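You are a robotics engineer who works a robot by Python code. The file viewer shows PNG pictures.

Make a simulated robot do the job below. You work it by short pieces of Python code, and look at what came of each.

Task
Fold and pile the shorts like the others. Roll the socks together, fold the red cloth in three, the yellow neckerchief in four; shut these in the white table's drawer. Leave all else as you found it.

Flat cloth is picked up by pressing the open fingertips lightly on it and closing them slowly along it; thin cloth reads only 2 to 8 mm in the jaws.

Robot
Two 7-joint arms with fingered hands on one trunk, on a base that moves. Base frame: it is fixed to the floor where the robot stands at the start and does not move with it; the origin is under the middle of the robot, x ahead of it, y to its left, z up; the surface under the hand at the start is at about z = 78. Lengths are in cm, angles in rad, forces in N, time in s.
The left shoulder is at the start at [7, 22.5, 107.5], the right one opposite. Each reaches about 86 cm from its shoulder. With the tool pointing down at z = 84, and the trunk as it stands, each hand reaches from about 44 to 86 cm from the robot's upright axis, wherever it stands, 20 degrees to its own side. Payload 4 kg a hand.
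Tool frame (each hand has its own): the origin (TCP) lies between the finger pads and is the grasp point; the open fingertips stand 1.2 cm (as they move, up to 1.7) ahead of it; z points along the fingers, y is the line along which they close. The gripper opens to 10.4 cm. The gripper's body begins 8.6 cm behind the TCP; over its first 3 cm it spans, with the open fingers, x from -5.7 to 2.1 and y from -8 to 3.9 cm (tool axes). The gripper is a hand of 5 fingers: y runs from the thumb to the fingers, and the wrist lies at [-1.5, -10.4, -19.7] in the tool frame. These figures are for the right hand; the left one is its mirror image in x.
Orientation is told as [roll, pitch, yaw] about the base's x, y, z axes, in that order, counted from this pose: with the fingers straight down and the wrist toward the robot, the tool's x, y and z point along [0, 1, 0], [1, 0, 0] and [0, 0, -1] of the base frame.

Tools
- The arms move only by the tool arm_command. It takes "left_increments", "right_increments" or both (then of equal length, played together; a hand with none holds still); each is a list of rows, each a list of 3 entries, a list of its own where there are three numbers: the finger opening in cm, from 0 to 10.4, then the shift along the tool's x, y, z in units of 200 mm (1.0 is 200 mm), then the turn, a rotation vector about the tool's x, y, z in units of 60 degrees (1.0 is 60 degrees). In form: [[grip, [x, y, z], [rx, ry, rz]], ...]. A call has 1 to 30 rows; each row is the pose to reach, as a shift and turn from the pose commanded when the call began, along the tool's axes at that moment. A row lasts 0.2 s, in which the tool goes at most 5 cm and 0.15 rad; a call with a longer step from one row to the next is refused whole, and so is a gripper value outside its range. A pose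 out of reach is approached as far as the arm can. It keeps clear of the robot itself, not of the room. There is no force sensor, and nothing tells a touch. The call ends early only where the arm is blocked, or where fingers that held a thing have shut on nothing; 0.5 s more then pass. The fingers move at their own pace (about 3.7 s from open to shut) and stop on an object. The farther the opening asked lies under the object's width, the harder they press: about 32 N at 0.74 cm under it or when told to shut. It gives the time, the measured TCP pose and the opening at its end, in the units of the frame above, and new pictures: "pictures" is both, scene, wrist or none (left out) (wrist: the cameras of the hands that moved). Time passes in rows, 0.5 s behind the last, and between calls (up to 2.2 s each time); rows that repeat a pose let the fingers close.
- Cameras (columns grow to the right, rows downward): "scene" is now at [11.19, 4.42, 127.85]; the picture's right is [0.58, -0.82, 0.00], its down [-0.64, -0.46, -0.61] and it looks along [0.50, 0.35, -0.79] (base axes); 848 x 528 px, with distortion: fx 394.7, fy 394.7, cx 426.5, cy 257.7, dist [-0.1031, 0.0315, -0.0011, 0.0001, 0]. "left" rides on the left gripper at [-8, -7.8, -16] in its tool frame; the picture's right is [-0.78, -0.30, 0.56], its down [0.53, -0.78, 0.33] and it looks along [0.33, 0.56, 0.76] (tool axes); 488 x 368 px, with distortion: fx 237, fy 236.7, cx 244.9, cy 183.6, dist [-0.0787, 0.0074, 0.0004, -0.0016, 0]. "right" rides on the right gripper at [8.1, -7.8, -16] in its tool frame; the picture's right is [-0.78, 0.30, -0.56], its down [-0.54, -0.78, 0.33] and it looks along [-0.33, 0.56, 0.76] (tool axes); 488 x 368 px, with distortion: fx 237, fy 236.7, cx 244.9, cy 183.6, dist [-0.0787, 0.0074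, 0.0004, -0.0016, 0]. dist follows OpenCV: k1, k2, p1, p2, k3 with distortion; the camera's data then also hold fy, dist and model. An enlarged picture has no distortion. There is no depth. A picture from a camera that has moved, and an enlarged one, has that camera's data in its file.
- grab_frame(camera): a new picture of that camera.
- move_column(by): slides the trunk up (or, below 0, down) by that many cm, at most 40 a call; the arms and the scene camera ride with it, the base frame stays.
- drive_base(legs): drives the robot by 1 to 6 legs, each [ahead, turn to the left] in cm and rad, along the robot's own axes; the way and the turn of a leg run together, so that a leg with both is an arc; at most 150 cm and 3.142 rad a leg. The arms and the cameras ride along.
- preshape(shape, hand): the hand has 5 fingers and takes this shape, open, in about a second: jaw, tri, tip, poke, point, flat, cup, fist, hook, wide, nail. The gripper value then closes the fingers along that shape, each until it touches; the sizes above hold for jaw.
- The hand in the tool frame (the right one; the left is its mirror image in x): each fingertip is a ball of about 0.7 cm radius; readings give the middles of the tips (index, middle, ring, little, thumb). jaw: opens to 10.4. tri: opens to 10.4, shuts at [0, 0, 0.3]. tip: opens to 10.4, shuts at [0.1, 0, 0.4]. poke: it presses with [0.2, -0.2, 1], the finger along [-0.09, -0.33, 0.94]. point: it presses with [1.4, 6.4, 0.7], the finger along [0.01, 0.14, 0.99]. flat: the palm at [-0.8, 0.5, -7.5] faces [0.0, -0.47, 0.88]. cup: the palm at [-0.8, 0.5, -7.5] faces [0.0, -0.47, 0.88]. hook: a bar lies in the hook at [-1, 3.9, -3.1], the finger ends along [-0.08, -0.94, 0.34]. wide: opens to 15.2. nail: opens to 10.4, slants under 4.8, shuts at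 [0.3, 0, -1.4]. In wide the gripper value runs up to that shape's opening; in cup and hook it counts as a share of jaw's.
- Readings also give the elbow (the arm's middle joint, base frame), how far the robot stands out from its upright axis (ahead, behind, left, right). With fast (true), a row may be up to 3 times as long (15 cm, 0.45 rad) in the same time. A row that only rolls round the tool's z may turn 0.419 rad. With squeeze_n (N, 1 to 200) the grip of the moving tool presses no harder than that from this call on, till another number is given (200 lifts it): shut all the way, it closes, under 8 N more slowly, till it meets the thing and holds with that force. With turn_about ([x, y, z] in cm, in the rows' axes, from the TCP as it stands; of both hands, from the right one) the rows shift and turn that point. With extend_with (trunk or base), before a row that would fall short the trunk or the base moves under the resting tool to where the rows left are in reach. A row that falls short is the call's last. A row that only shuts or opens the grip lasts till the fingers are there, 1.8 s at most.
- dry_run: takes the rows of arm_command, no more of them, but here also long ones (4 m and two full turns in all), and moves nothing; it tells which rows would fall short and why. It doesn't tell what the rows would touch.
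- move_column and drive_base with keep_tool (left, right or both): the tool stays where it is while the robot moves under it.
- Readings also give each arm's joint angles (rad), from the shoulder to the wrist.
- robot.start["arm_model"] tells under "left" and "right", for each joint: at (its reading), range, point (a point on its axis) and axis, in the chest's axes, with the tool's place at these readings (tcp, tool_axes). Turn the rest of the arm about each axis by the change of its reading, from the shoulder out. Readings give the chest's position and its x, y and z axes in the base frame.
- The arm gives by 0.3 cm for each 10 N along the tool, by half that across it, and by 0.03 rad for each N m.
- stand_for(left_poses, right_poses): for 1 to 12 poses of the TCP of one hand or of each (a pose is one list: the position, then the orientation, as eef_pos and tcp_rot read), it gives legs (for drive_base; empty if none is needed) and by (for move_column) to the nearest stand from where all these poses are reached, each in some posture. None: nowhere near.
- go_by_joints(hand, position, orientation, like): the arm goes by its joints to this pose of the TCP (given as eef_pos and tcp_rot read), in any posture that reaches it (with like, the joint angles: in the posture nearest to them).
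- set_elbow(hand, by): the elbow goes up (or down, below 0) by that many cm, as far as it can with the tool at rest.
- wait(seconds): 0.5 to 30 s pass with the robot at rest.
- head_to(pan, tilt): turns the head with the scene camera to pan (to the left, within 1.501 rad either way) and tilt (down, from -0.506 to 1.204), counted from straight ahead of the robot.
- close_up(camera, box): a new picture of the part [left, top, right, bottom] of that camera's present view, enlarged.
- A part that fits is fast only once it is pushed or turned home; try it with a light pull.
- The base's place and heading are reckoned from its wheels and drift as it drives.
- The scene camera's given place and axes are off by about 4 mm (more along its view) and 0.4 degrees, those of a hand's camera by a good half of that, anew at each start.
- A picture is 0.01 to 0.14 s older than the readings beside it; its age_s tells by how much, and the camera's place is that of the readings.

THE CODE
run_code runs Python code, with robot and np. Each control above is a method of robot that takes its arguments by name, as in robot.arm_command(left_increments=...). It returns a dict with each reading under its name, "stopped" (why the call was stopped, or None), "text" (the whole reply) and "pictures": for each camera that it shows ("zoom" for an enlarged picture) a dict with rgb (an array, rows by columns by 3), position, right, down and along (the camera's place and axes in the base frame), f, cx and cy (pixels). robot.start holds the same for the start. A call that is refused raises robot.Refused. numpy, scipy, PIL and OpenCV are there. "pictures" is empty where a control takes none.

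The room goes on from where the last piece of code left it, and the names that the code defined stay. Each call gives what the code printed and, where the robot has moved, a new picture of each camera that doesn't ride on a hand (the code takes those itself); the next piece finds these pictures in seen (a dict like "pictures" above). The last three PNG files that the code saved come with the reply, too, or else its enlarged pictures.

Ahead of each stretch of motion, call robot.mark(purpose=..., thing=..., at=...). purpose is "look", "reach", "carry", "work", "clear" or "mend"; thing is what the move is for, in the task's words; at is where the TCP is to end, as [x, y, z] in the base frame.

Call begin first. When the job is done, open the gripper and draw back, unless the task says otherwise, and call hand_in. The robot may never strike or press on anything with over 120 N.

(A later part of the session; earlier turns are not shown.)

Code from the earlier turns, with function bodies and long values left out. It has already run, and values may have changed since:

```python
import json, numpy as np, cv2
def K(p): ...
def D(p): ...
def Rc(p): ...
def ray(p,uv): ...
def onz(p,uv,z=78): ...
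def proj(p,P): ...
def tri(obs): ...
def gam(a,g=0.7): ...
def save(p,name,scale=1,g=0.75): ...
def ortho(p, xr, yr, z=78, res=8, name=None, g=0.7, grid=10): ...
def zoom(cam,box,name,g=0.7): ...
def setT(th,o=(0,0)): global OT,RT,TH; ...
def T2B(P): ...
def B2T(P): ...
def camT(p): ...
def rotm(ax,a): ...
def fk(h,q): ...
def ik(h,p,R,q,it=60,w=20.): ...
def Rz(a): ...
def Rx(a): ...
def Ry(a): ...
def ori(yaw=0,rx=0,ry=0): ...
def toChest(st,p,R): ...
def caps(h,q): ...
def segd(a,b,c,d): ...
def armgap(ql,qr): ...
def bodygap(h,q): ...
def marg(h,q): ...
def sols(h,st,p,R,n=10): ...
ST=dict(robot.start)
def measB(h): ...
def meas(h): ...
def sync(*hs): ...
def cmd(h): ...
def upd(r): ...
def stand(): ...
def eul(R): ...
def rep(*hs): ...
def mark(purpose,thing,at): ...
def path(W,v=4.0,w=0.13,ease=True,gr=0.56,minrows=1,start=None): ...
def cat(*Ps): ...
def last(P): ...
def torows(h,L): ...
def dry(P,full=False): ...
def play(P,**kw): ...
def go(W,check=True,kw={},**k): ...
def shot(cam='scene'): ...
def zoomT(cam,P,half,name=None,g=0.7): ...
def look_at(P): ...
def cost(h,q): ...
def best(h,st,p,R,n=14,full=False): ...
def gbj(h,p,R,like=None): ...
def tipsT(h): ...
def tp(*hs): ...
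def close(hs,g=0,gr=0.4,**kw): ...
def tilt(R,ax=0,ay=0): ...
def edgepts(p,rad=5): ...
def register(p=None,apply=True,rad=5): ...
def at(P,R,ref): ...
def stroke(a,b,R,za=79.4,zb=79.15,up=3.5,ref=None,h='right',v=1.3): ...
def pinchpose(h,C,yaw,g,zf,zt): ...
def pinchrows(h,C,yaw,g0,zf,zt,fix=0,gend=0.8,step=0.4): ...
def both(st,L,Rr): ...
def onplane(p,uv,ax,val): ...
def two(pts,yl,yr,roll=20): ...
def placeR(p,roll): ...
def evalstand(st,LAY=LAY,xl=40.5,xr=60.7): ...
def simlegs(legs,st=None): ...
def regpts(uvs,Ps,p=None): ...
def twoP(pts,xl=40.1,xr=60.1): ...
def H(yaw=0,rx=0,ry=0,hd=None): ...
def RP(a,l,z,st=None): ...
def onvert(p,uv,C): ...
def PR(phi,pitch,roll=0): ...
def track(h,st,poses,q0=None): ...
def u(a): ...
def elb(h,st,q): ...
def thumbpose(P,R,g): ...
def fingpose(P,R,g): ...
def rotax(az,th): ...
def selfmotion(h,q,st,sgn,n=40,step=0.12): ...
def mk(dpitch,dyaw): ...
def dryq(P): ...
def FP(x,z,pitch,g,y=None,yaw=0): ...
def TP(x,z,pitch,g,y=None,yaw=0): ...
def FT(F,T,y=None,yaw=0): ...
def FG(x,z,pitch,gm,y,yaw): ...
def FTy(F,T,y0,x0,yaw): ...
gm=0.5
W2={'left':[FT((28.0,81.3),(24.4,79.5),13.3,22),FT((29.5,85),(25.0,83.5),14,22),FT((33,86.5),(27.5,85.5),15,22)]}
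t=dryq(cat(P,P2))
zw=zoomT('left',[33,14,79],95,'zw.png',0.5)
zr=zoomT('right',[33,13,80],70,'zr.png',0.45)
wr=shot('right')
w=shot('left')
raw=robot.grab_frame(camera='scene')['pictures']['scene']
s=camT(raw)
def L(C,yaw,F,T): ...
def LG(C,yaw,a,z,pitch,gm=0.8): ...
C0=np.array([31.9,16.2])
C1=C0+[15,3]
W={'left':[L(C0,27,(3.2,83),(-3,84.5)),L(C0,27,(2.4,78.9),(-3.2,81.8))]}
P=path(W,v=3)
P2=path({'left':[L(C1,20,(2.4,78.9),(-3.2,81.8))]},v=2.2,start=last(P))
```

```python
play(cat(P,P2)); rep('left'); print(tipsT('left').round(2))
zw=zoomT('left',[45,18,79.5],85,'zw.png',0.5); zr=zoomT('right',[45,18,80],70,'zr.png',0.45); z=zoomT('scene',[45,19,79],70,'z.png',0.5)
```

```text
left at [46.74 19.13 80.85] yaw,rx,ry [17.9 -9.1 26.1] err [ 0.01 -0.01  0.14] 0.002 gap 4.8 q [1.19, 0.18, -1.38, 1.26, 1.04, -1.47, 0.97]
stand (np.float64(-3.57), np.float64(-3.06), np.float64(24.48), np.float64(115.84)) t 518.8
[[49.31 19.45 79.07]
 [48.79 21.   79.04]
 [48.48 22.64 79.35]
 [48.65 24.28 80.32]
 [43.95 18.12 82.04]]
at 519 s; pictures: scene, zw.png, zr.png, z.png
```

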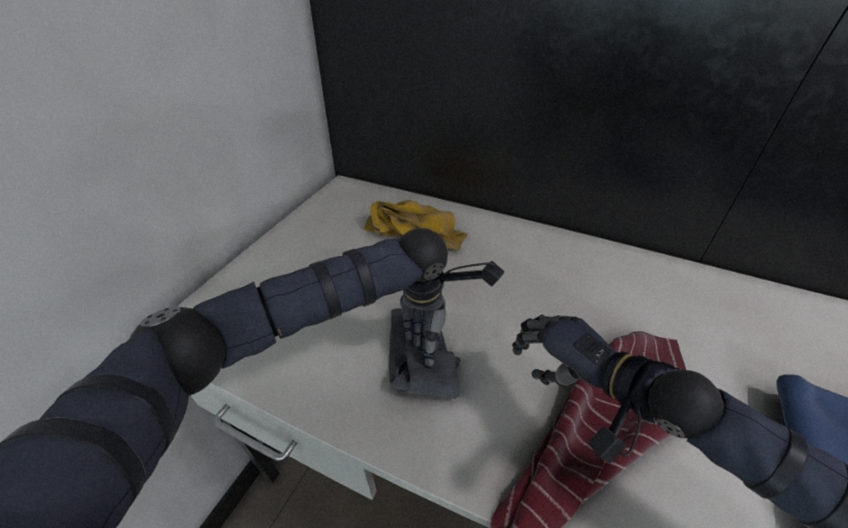

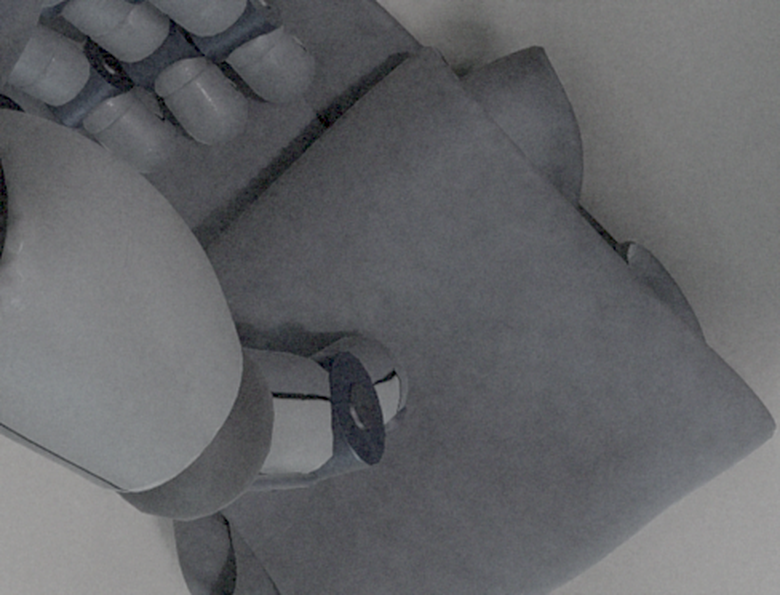

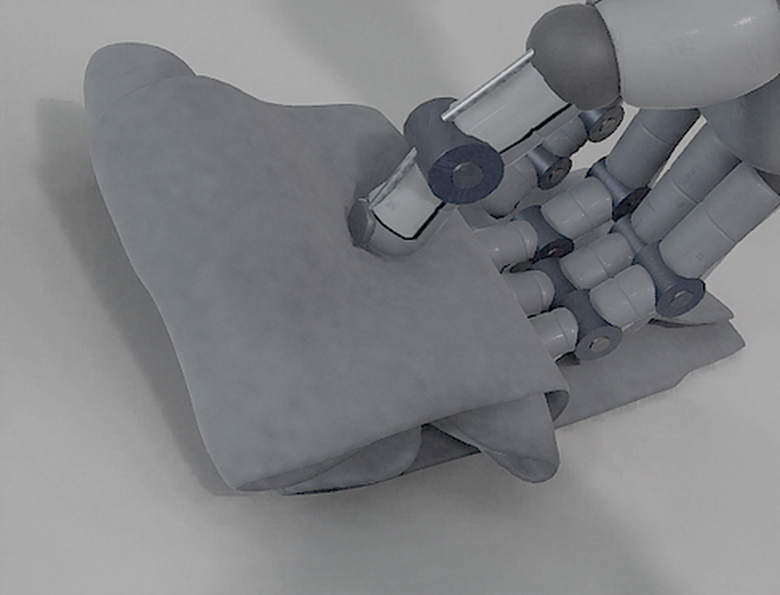

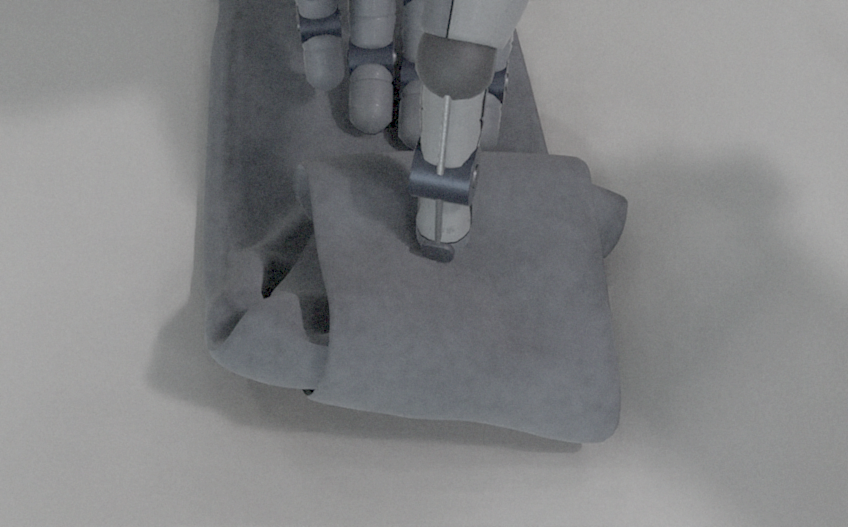

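```python
C=np.array([46.9,19.2]); yw=24
W={'left':[L(C,22,(2.2,79.25),(-2.8,81.2)),L(C,yw,(0.6,79.25),(-2.6,81.0)),L(C,yw,(-0.4,79.3),(-2.5,81.0))]}
P=path(W,v=0.8,gr=0.4,ease=False); pe=LG(C,yw,-0.7,79.5,40,0.7)
P=cat(P,{'left':[pe]*4}); t=dryq(P); print(t); assert 'every row' in t
play(P); rep('left'); tp('left')
zw=zoomT('left',[45,18,79.5],85,'zw.png',0.5); zr=zoomT('right',[45,18,80],70,'zr.png',0.45); z=zoomT('scene',[45,19,79],70,'z.png',0.5)
```

```text
every row is in reach
left at [45.83 18.72 80.45] yaw,rx,ry [ 18.9 -15.2  37.3] err [ 0.06  0.02 -0.05] 0.003 gap 0.9 q [1.2, 0.1, -1.34, 1.04, 1.2, -1.57, 0.89]
stand (np.float64(-3.52), np.float64(-3.05), np.float64(24.48), np.float64(115.8)) t 522.0
left tips [[-0.08, 1.46, 0.31], [1.08, 1.06, 0.38], [2.74, 0.74, -0.01], [4.18, 1.02, -1.24], [-0.02, -0.5, 0.07]] low z [78.58 78.78 79.28 80.04 80.02]
at 522 s; pictures: scene, zw.png, zr.png, z.png
```

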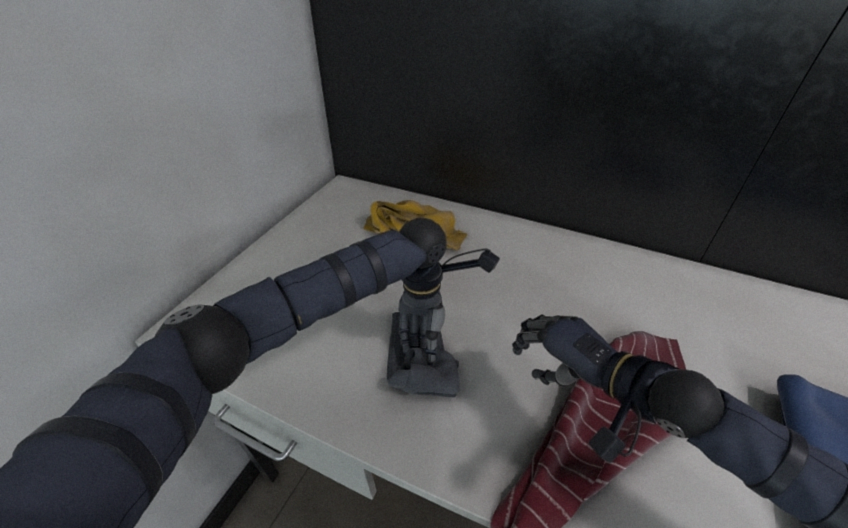

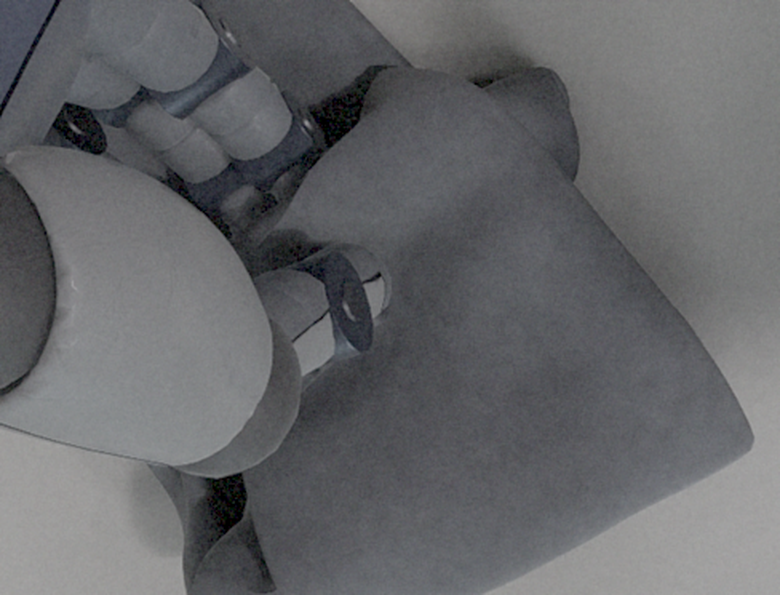

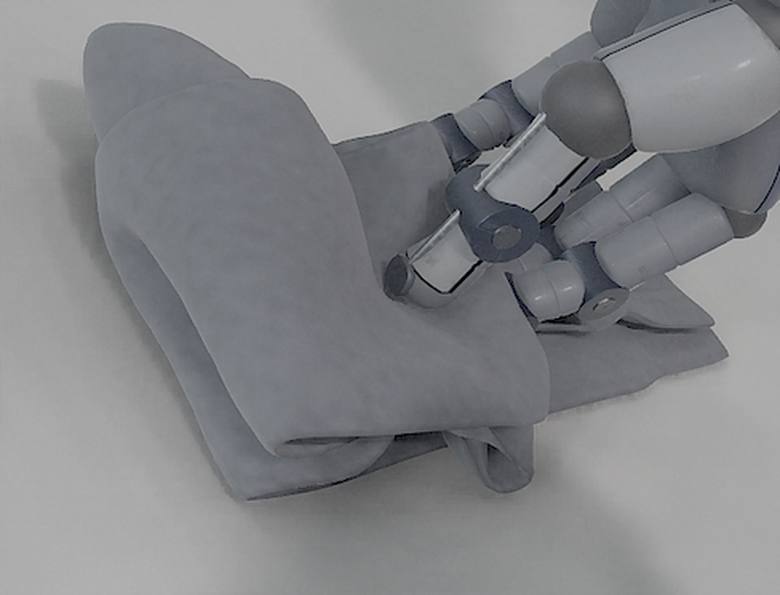

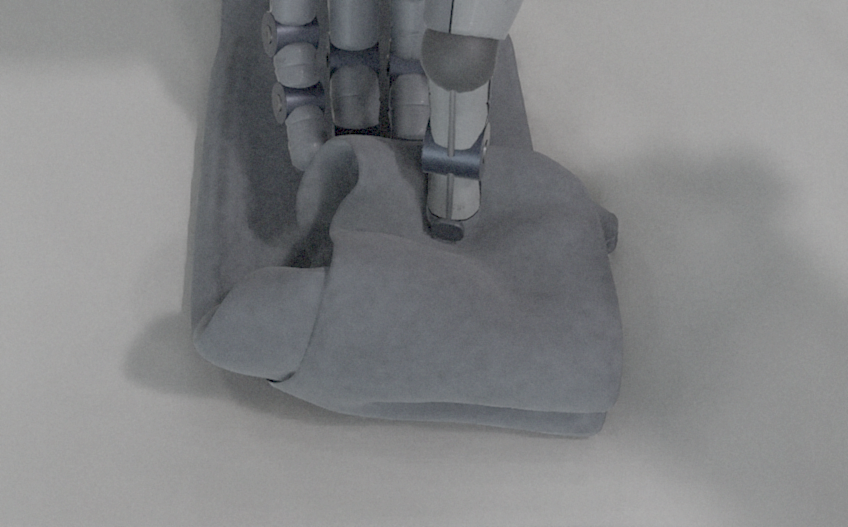

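```python
gm=0.7
W={'left':[FG(45,18.5,40,gm,18.5,22)[0:0] or FG(44.5,84,40,gm,18.3,20),FG(38.5,90,38,gm,16.5,8),FG(32.5,87.5,36,gm,16.2,-5)]}
P=path(W,v=2); t=dryq(P); print(t); assert 'every row' in t
play(P); rep('left')
zw=zoomT('left',[36,16,82],110,'zw.png',0.5); wr=shot('right'); save(wr,'zr.png',1.8,0.5); z=zoomT('scene',[40,19,80],100,'z.png',0.5)
```

```text
every row is in reach
left at [31.95 16.26 88.39] yaw,rx,ry [-3.8  2.9 35.9] err [ 0.05  0.01 -0.07] 0.005 gap 0.39 q [1.23, 0.37, -1.35, 1.83, 1.27, -1.73, 0.89]
stand (np.float64(-3.51), np.float64(-3.05), np.float64(24.48), np.float64(115.97)) t 525.2
at 527 s; pictures: scene, zw.png, zr.png, z.png
```

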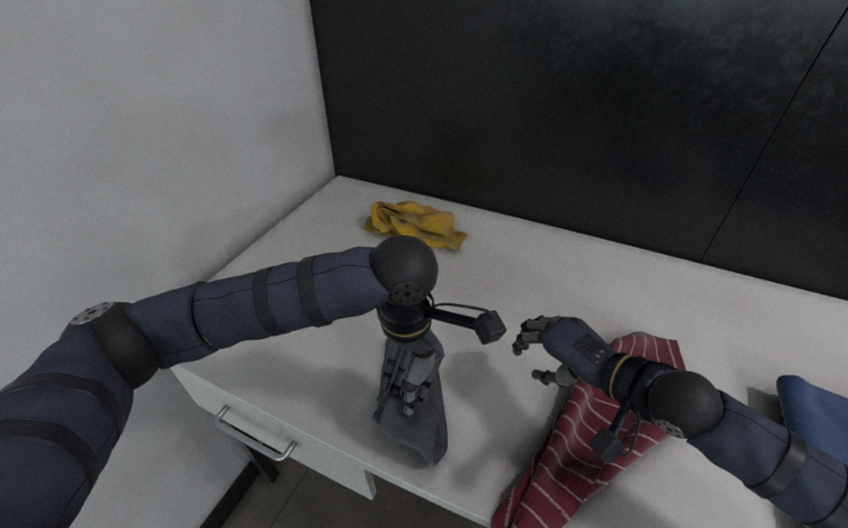

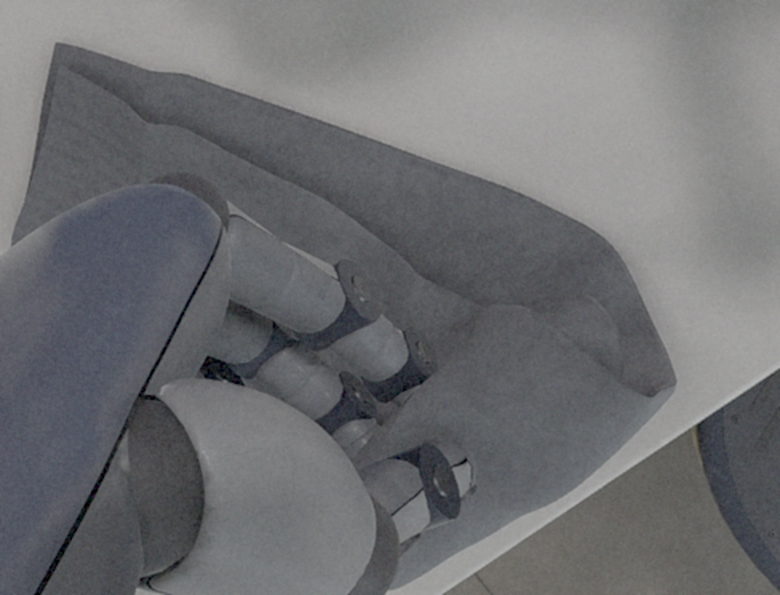

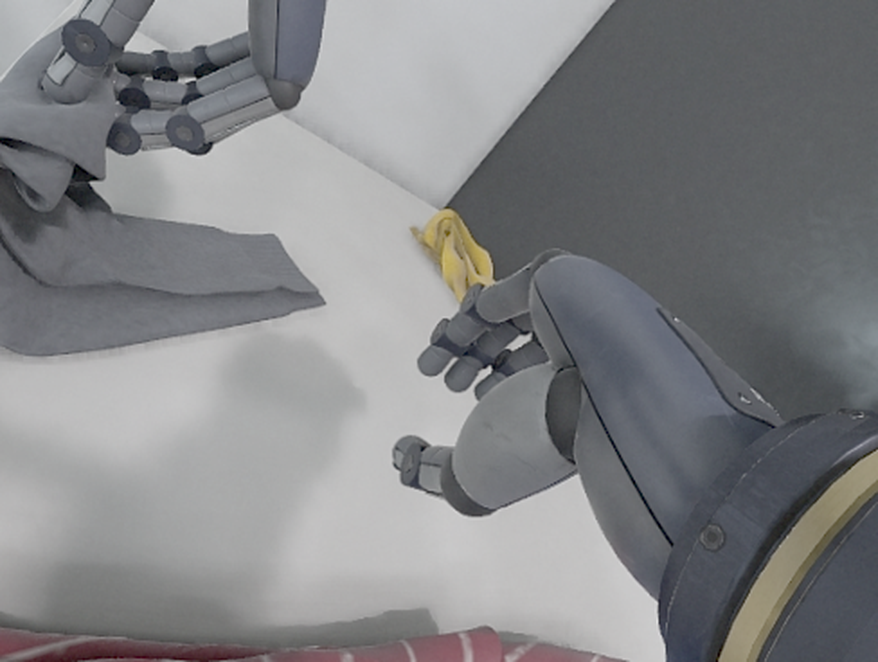

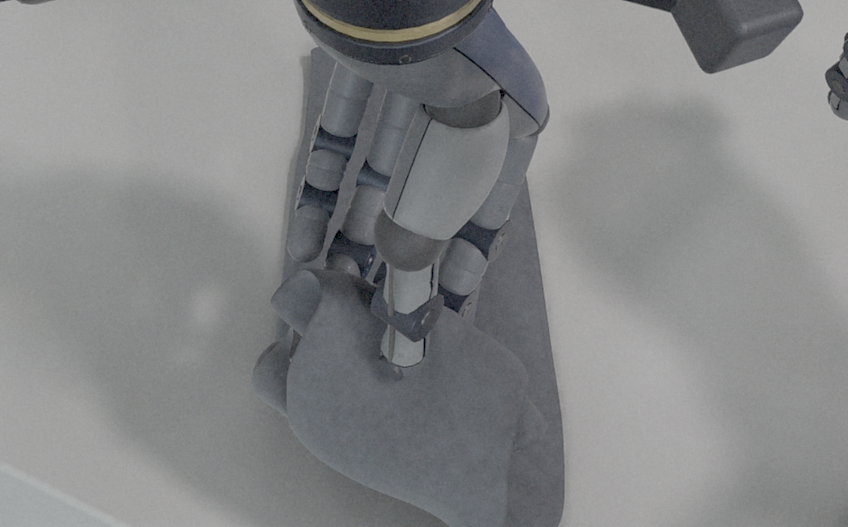

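```python
print(onz(zw,np.array([(57,43),(12,245),(610,245),(675,385),(400,160)])/1.6,78.2).round(1))
print(onz(zw,np.array([(62,65),(310,192),(420,275),(480,305)])/1.6,78.6).round(1))
s=shot(); ortho(s,(22,62),(0,40),z=78.3,res=16,name='o.png',g=0.5,grid=5); z=zoomT('scene',[32,16,83],70,'z.png',0.45)
```

```text
[[52.  21.2 78.2]
 [48.1 28.4 78.2]
 [33.1 10.2 78.2]
 [28.1 11.4 78.2]
 [39.8 13.8 78.2]]
[[51.1 21.4 78.6]
 [41.1 16.9 78.6]
 [36.3 15.7 78.6]
 [34.2 14.7 78.6]]
at 530 s; pictures: o.png, z.png
```

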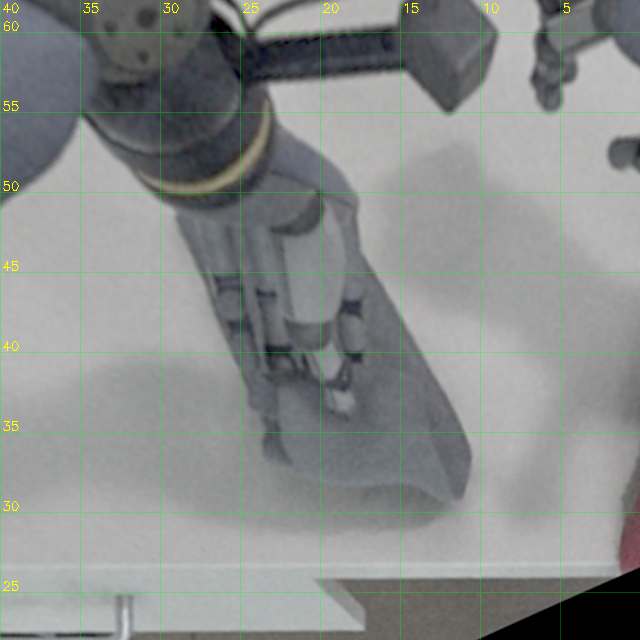

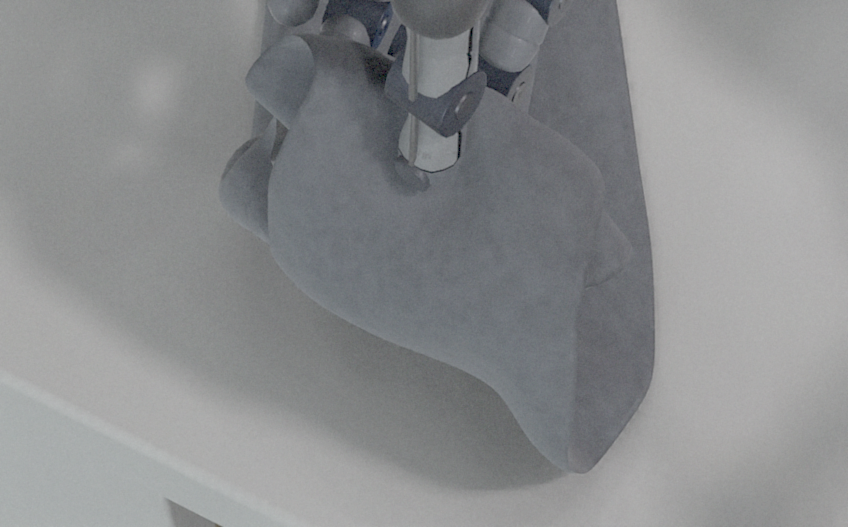

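```python
gm=0.4
W={'left':[FG(32.0,83,37,gm,16.3,0),FG(32.6,79.15,38,gm,16.4,4)]}
P=path(W,v=1.8); P2=path({'left':[FG(38.6,79.1,38,gm,17.6,0)]},v=1.8,start=last(P))
t=dryq(cat(P,P2)); print(t); assert 'every row' in t
play(cat(P,P2)); rep('left')
zw=zoomT('left',[38,16,80],95,'zw.png',0.5); zr=zoomT('right',[38,16,80],80,'zr.png',0.45); z=zoomT('scene',[40,19,80],80,'z.png',0.5)
```

```text
every row is in reach
left at [38.2  17.53 80.38] yaw,rx,ry [-0.2 -0.  38.1] err [ 0.05 -0.07  0.39] 0.003 gap 0.2 q [1.14, 0.25, -1.39, 1.44, 1.17, -1.59, 0.73]
stand (np.float64(-3.67), np.float64(-3.09), np.float64(24.48), np.float64(115.97)) t 535.1
at 537 s; pictures: scene, zw.png, zr.png, z.png
```

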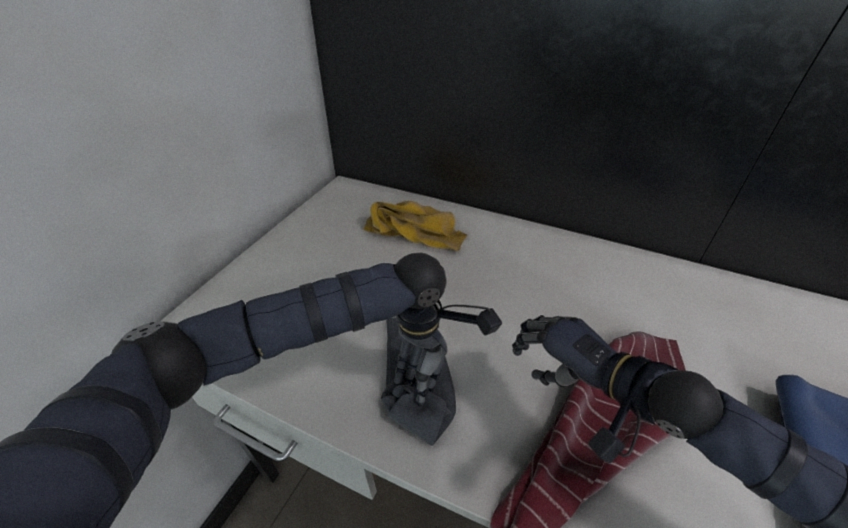

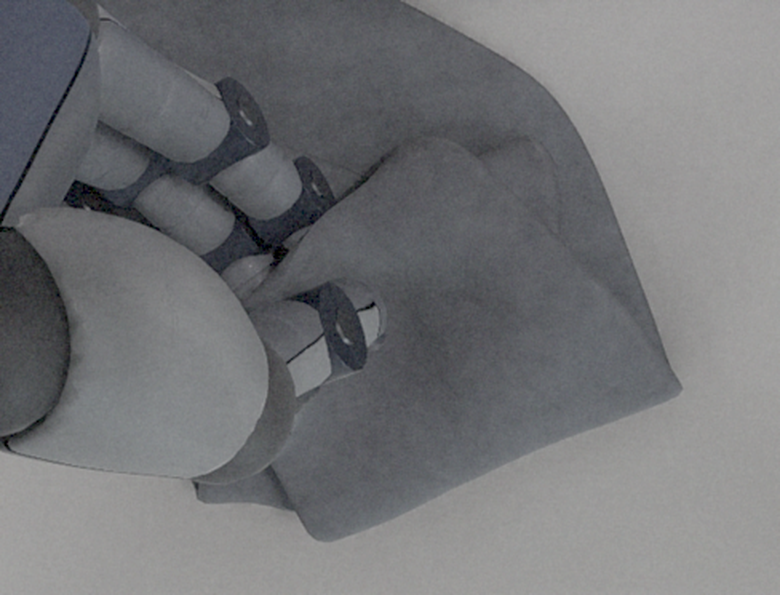

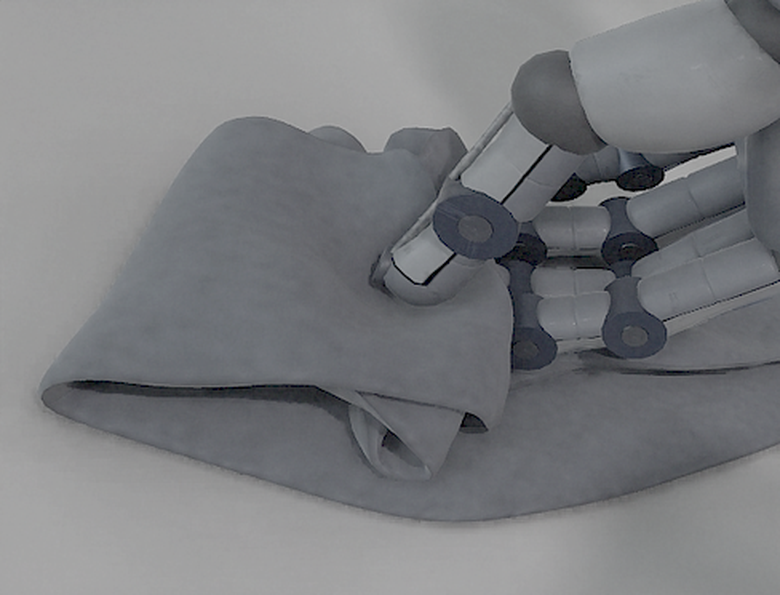

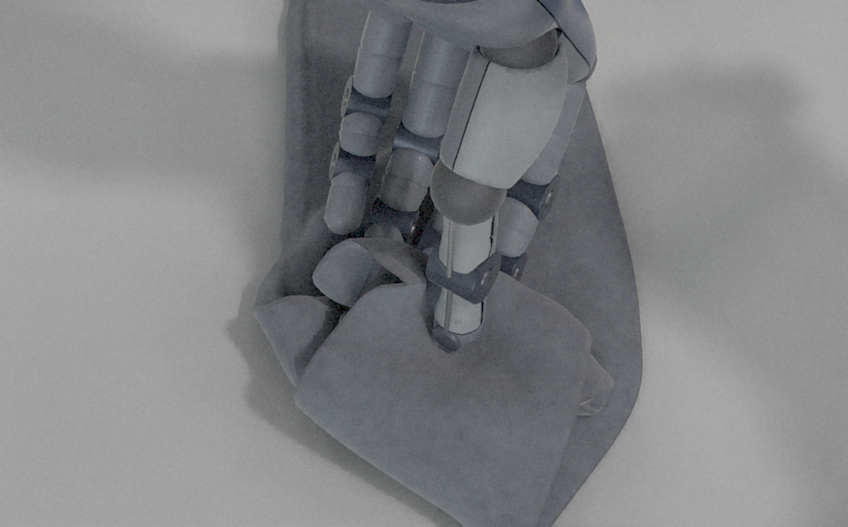

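```python
gm=0.4
P=path({'left':[FG(38.2,80.1,38,gm,17.6,0),FG(35.6,80.0,38,gm,17.5,0)]},v=1.2)
C=np.array([35.6,17.4])
W2={'left':[L(C,0,(1.3,79.9),(-1.4,81.2)),L(C,0,(3.2,80.2),(-1.5,80.6)),L(C,0,(3.2,82.6),(-1.8,80.9)),L(C,0,(0.6,83.2),(-4.8,82.8))]}
P2=path(W2,v=1.4,ease=False,start=last(P))
t=dryq(cat(P,P2)); print(t); assert 'every row' in t
mark('work','socks',W2['left'][-1][0]); play(cat(P,P2)); rep('left')
zw=zoomT('left',[35,16,80],95,'zw.png',0.5); zr=zoomT('right',[36,16,80],80,'zr.png',0.45); z=zoomT('scene',[38,19,80],80,'z.png',0.5)
```

```text
every row is in reach
left at [33.49 17.45 83.46] yaw,rx,ry [-0.1  0.1 -4.1] err [-0.    0.05  0.04] 0.003 gap 3.82 q [0.98, 0.64, -1.47, 2.25, 0.38, -1.36, 1.18]
stand (np.float64(-3.53), np.float64(-3.05), np.float64(24.48), np.float64(115.92)) t 542.2
at 542 s; pictures: scene, zw.png, zr.png, z.png
```

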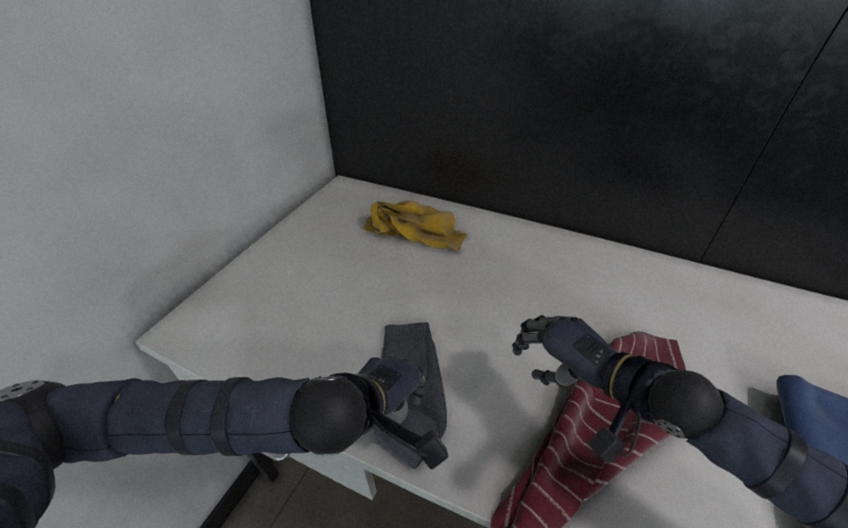

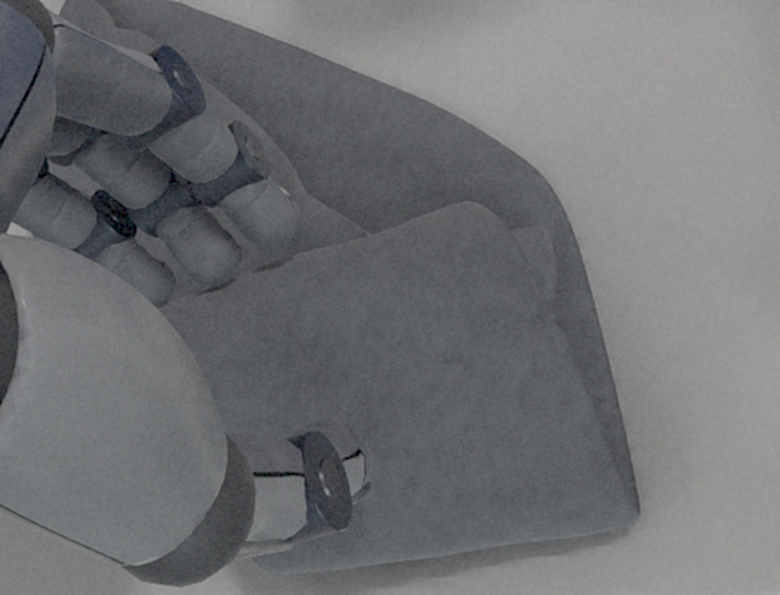

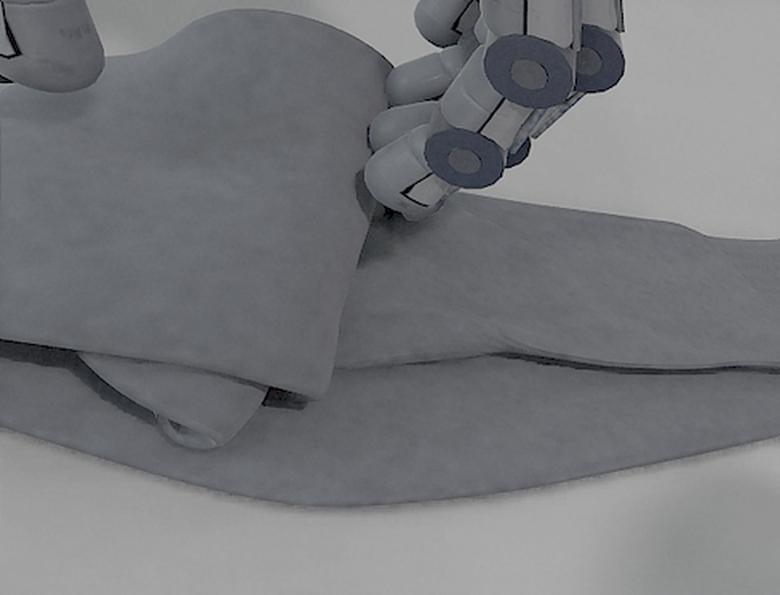

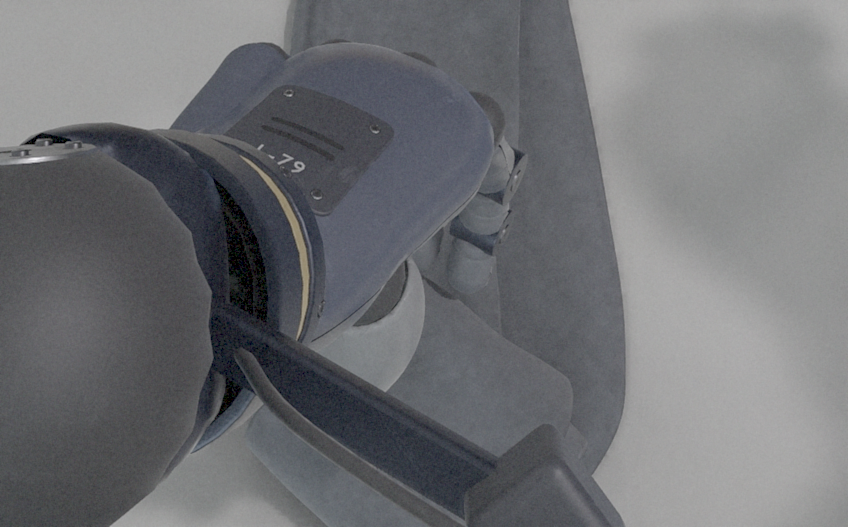

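```python
for nm,a,b in [('frontR',(470,201),(322,398)),('coreR',(548,228),(222,446))]:
    X,e=tri([(zw,np.array(a)/1.6),(zr,np.array(b)/1.6)]); print(nm,X.round(2),e)
print('apex',onz(zw,np.array([(638,517),(450,555),(275,573)])/1.6,79).round(1)); print(tipsT('left').round(1))
print('heel',onz(zw,np.array([(548,185),(180,0)])/1.6,78.2).round(1))
wr=shot('right'); save(wr,'wr.png',1.8,0.5); zr2=zoomT('right',[33,17,81],90,'zr.png',0.45); w=shot('left'); save(w,'w.png',1.8,0.5)
```

```text
frontR [35.87 13.18 79.92] [0.08, 0.08]
coreR [34.64 12.04 79.2 ] [0.09, 0.09]
apex [[28.6 13.3 79. ]
 [29.4 17.2 79. ]
 [30.7 21.5 79. ]]
[[36.2 16.9 83.3]
 [36.1 18.5 83.3]
 [36.1 20.1 83.6]
 [36.3 21.6 84.8]
 [30.7 17.4 82.9]]
heel [[36.2 11.7 78.2]
 [50.5 19.5 78.2]]
at 542 s; pictures: wr.png, zr.png, w.png
```

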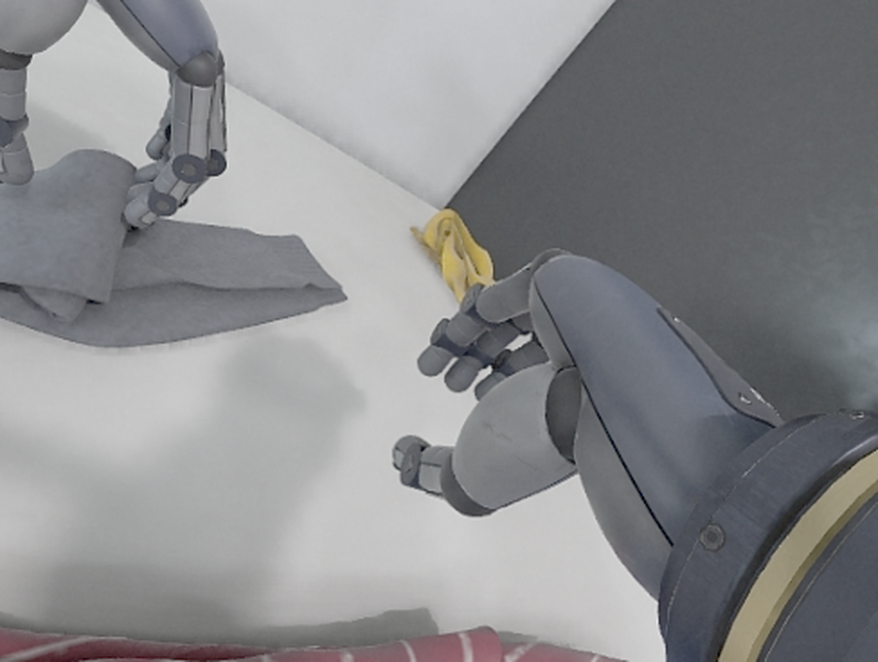

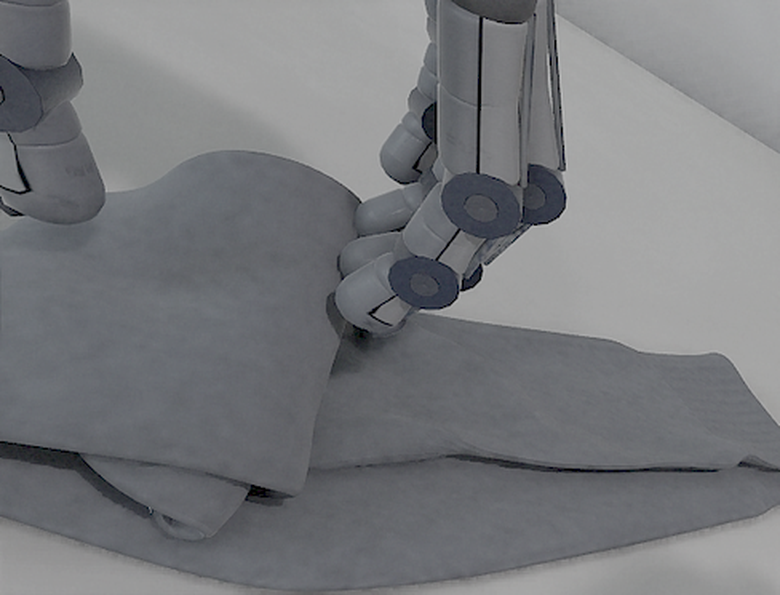

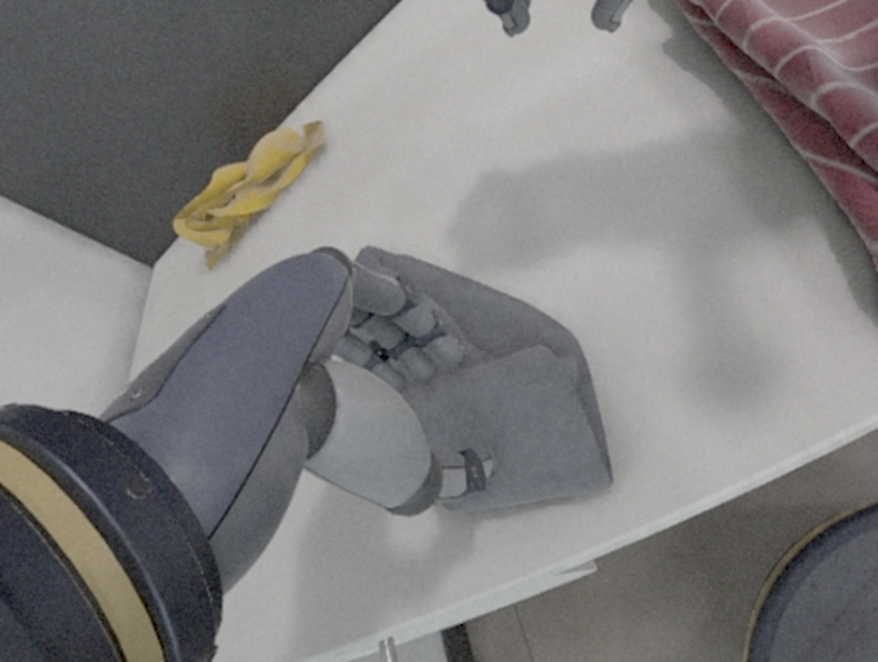

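```python
Y=17.2
W={'left':[FT((36.8,85),(29.5,83.6)),FT((34.6,84.6),(27.2,81.5)),FT((34.2,79.95),(27.3,78.72))]}
P=path(W,v=1.6,ease=False)
W2={'left':[FT((34.2,79.95),(30.5,78.72)),FT((34.2,80.25),(32.0,78.75))]}
P2=path(W2,v=1,gr=0.4,ease=False,start=last(P))
t=dryq(cat(P,P2)); print(t); assert 'every row' in t
play(cat(P,P2)); rep('left')
zw=zoomT('left',[33,16,80],85,'zw.png',0.5); zr=zoomT('right',[33,16,80],80,'zr.png',0.45); z=zoomT('scene',[36,17,80],80,'z.png',0.5)
```

```text
every row is in reach
left at [32.94 17.17 79.91] yaw,rx,ry [  0.1   0.2 -34.2] err [ 0.05 -0.03  0.05] 0.004 gap 1.4 q [0.63, 0.74, -1.61, 2.21, -0.65, -1.1, 1.52]
stand (np.float64(-3.57), np.float64(-3.04), np.float64(24.48), np.float64(115.95)) t 546.7
at 547 s; pictures: scene, zw.png, zr.png, z.png
```

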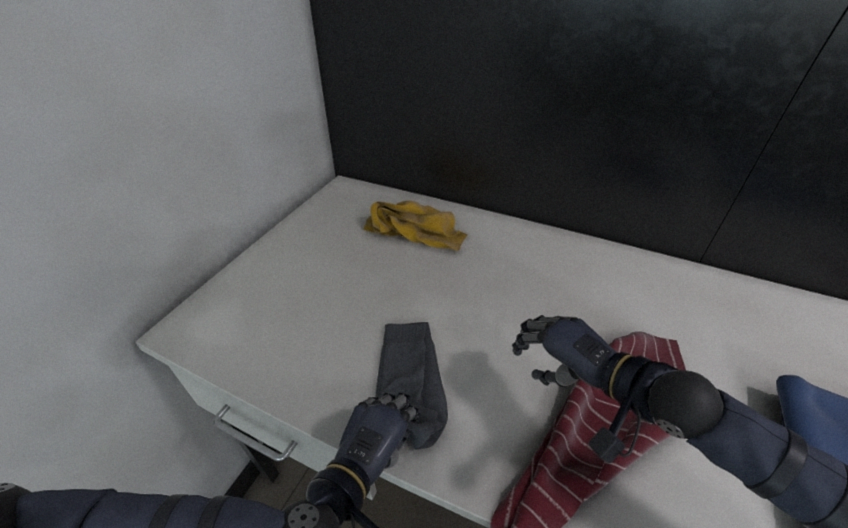

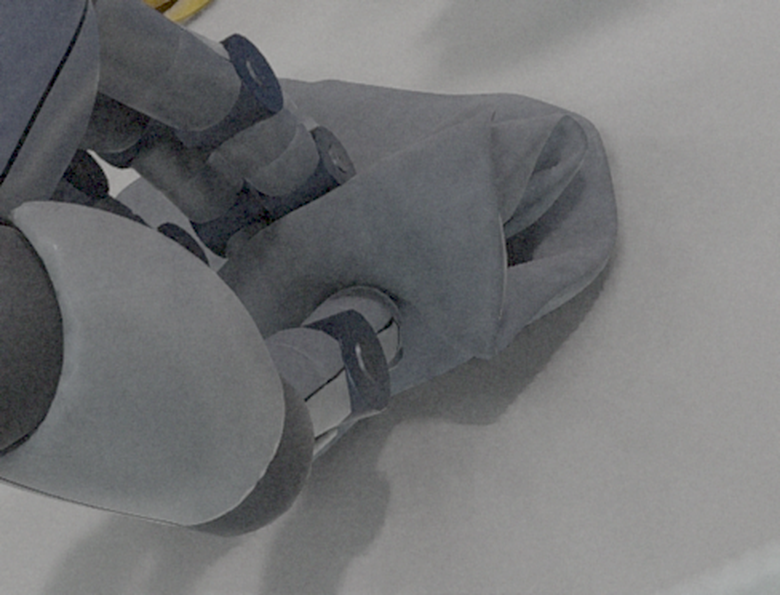

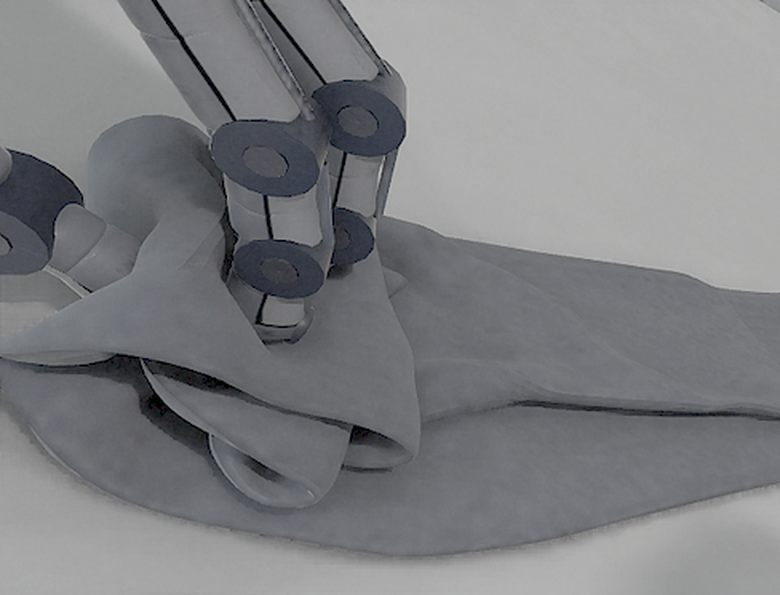

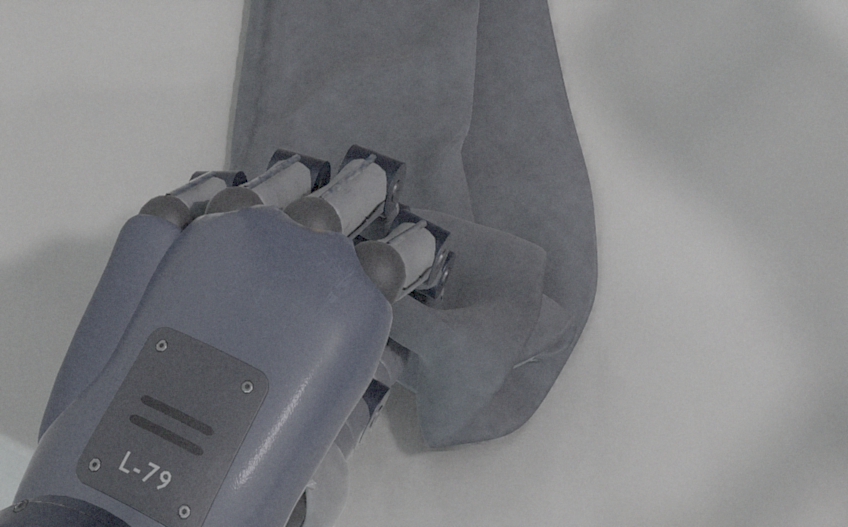

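```python
pe=FG(34.2,80.5,-38,0.9,Y,0)
play({'left':[pe]*4}); tp('left'); print(ST['left_finger_gap'])
gm=0.9
W={'left':[FG(34.0,83.2,-25,gm,17.2,3),FG(35.0,84.6,5,gm,17.6,12),FG(37.2,83.2,32,gm,18.4,22),FG(40.0,80.2,48,gm,19.6,27)]}
P=path(W,v=2); t=dryq(P); print(t,len(P['left'])); assert 'every row' in t
mark('work','socks',W['left'][-1][0]); play(P); rep('left'); print(tipsT('left').round(2))
zw=zoomT('left',[38,17,80],85,'zw.png',0.5); zr=zoomT('right',[38,17,80],80,'zr.png',0.45); z=zoomT('scene',[40,19,80],80,'z.png',0.5)
```

```text
left tips [[-0.47, 1.25, 0.45], [1.1, 1.55, 0.48], [2.79, 0.83, 0.05], [4.26, 0.83, -1.24], [0.29, -0.19, -0.02]] low z [79.85 80.02 79.92 80.93 79.34]
0.66
every row is in reach 15
left at [39.62 19.35 81.34] yaw,rx,ry [ 18.6 -19.6  44.7] err [ 0.03 -0.05  0.  ] 0.004 gap 0.43 q [1.05, 0.22, -1.15, 1.26, 1.16, -1.78, 0.97]
stand (np.float64(-3.51), np.float64(-3.04), np.float64(24.48), np.float64(115.85)) t 551.6
[[40.19 18.97 80.32]
 [39.59 20.62 79.96]
 [38.73 21.96 80.76]
 [38.9  23.77 81.67]
 [39.32 19.6  81.57]]
at 552 s; pictures: scene, zw.png, zr.png, z.png
```

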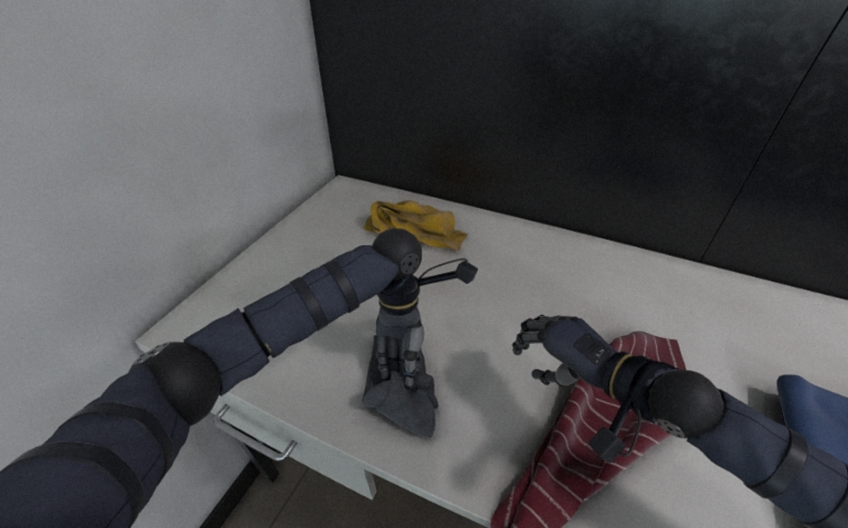

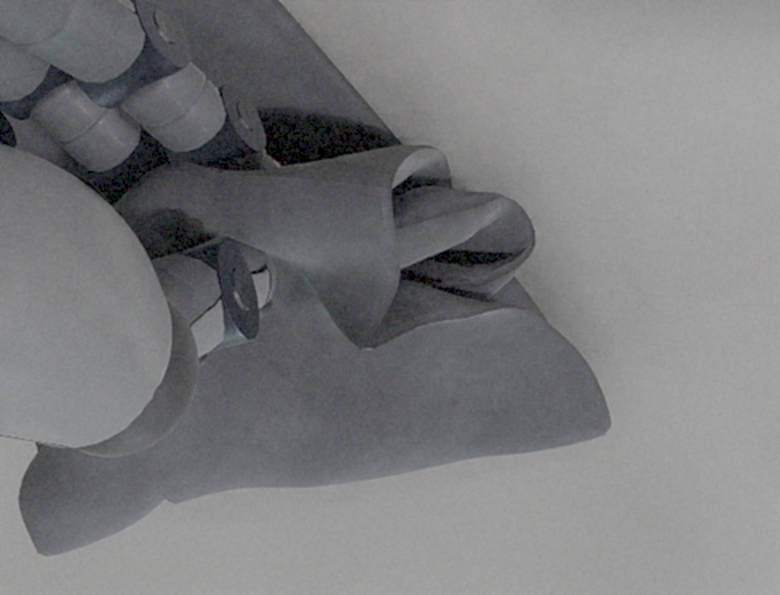

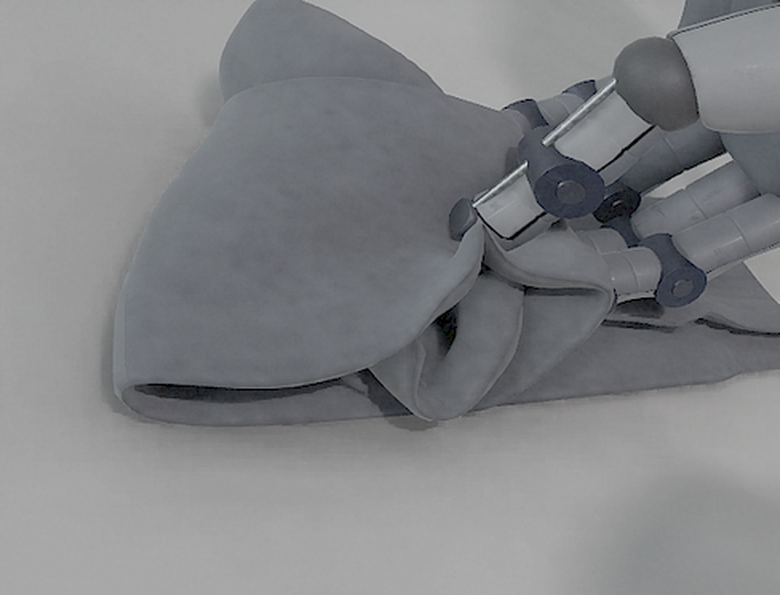

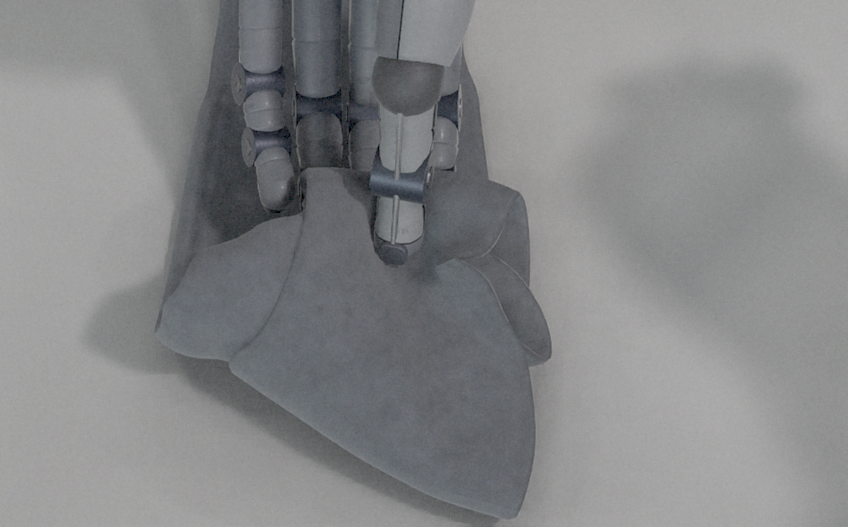

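```python
for nm,a,b in [('apexR',(609,430),(125,412)),('coreR',(532,240),(435,418)),('earR',(400,160),(612,293)),('apexL',(175,501),(232,98))]:
    X,e=tri([(zw,np.array(a)/1.6),(zr,np.array(b)/1.6)]); print(nm,X.round(2),e)
wr=shot('right'); save(wr,'wr.png',1.8,0.5); ortho(wr,(25,60),(5,40),z=78.3,res=16,name='o.png',g=0.5,grid=5)
```

```text
apexR [33.63 12.92 78.93] [0.08, 0.08]
coreR [38.53 14.09 79.44] [0.02, 0.02]
earR [41.58 16.36 82.44] [0.35, 0.35]
apexL [33.85 22.   80.78] [0.04, 0.04]
at 552 s; pictures: wr.png, o.png
```

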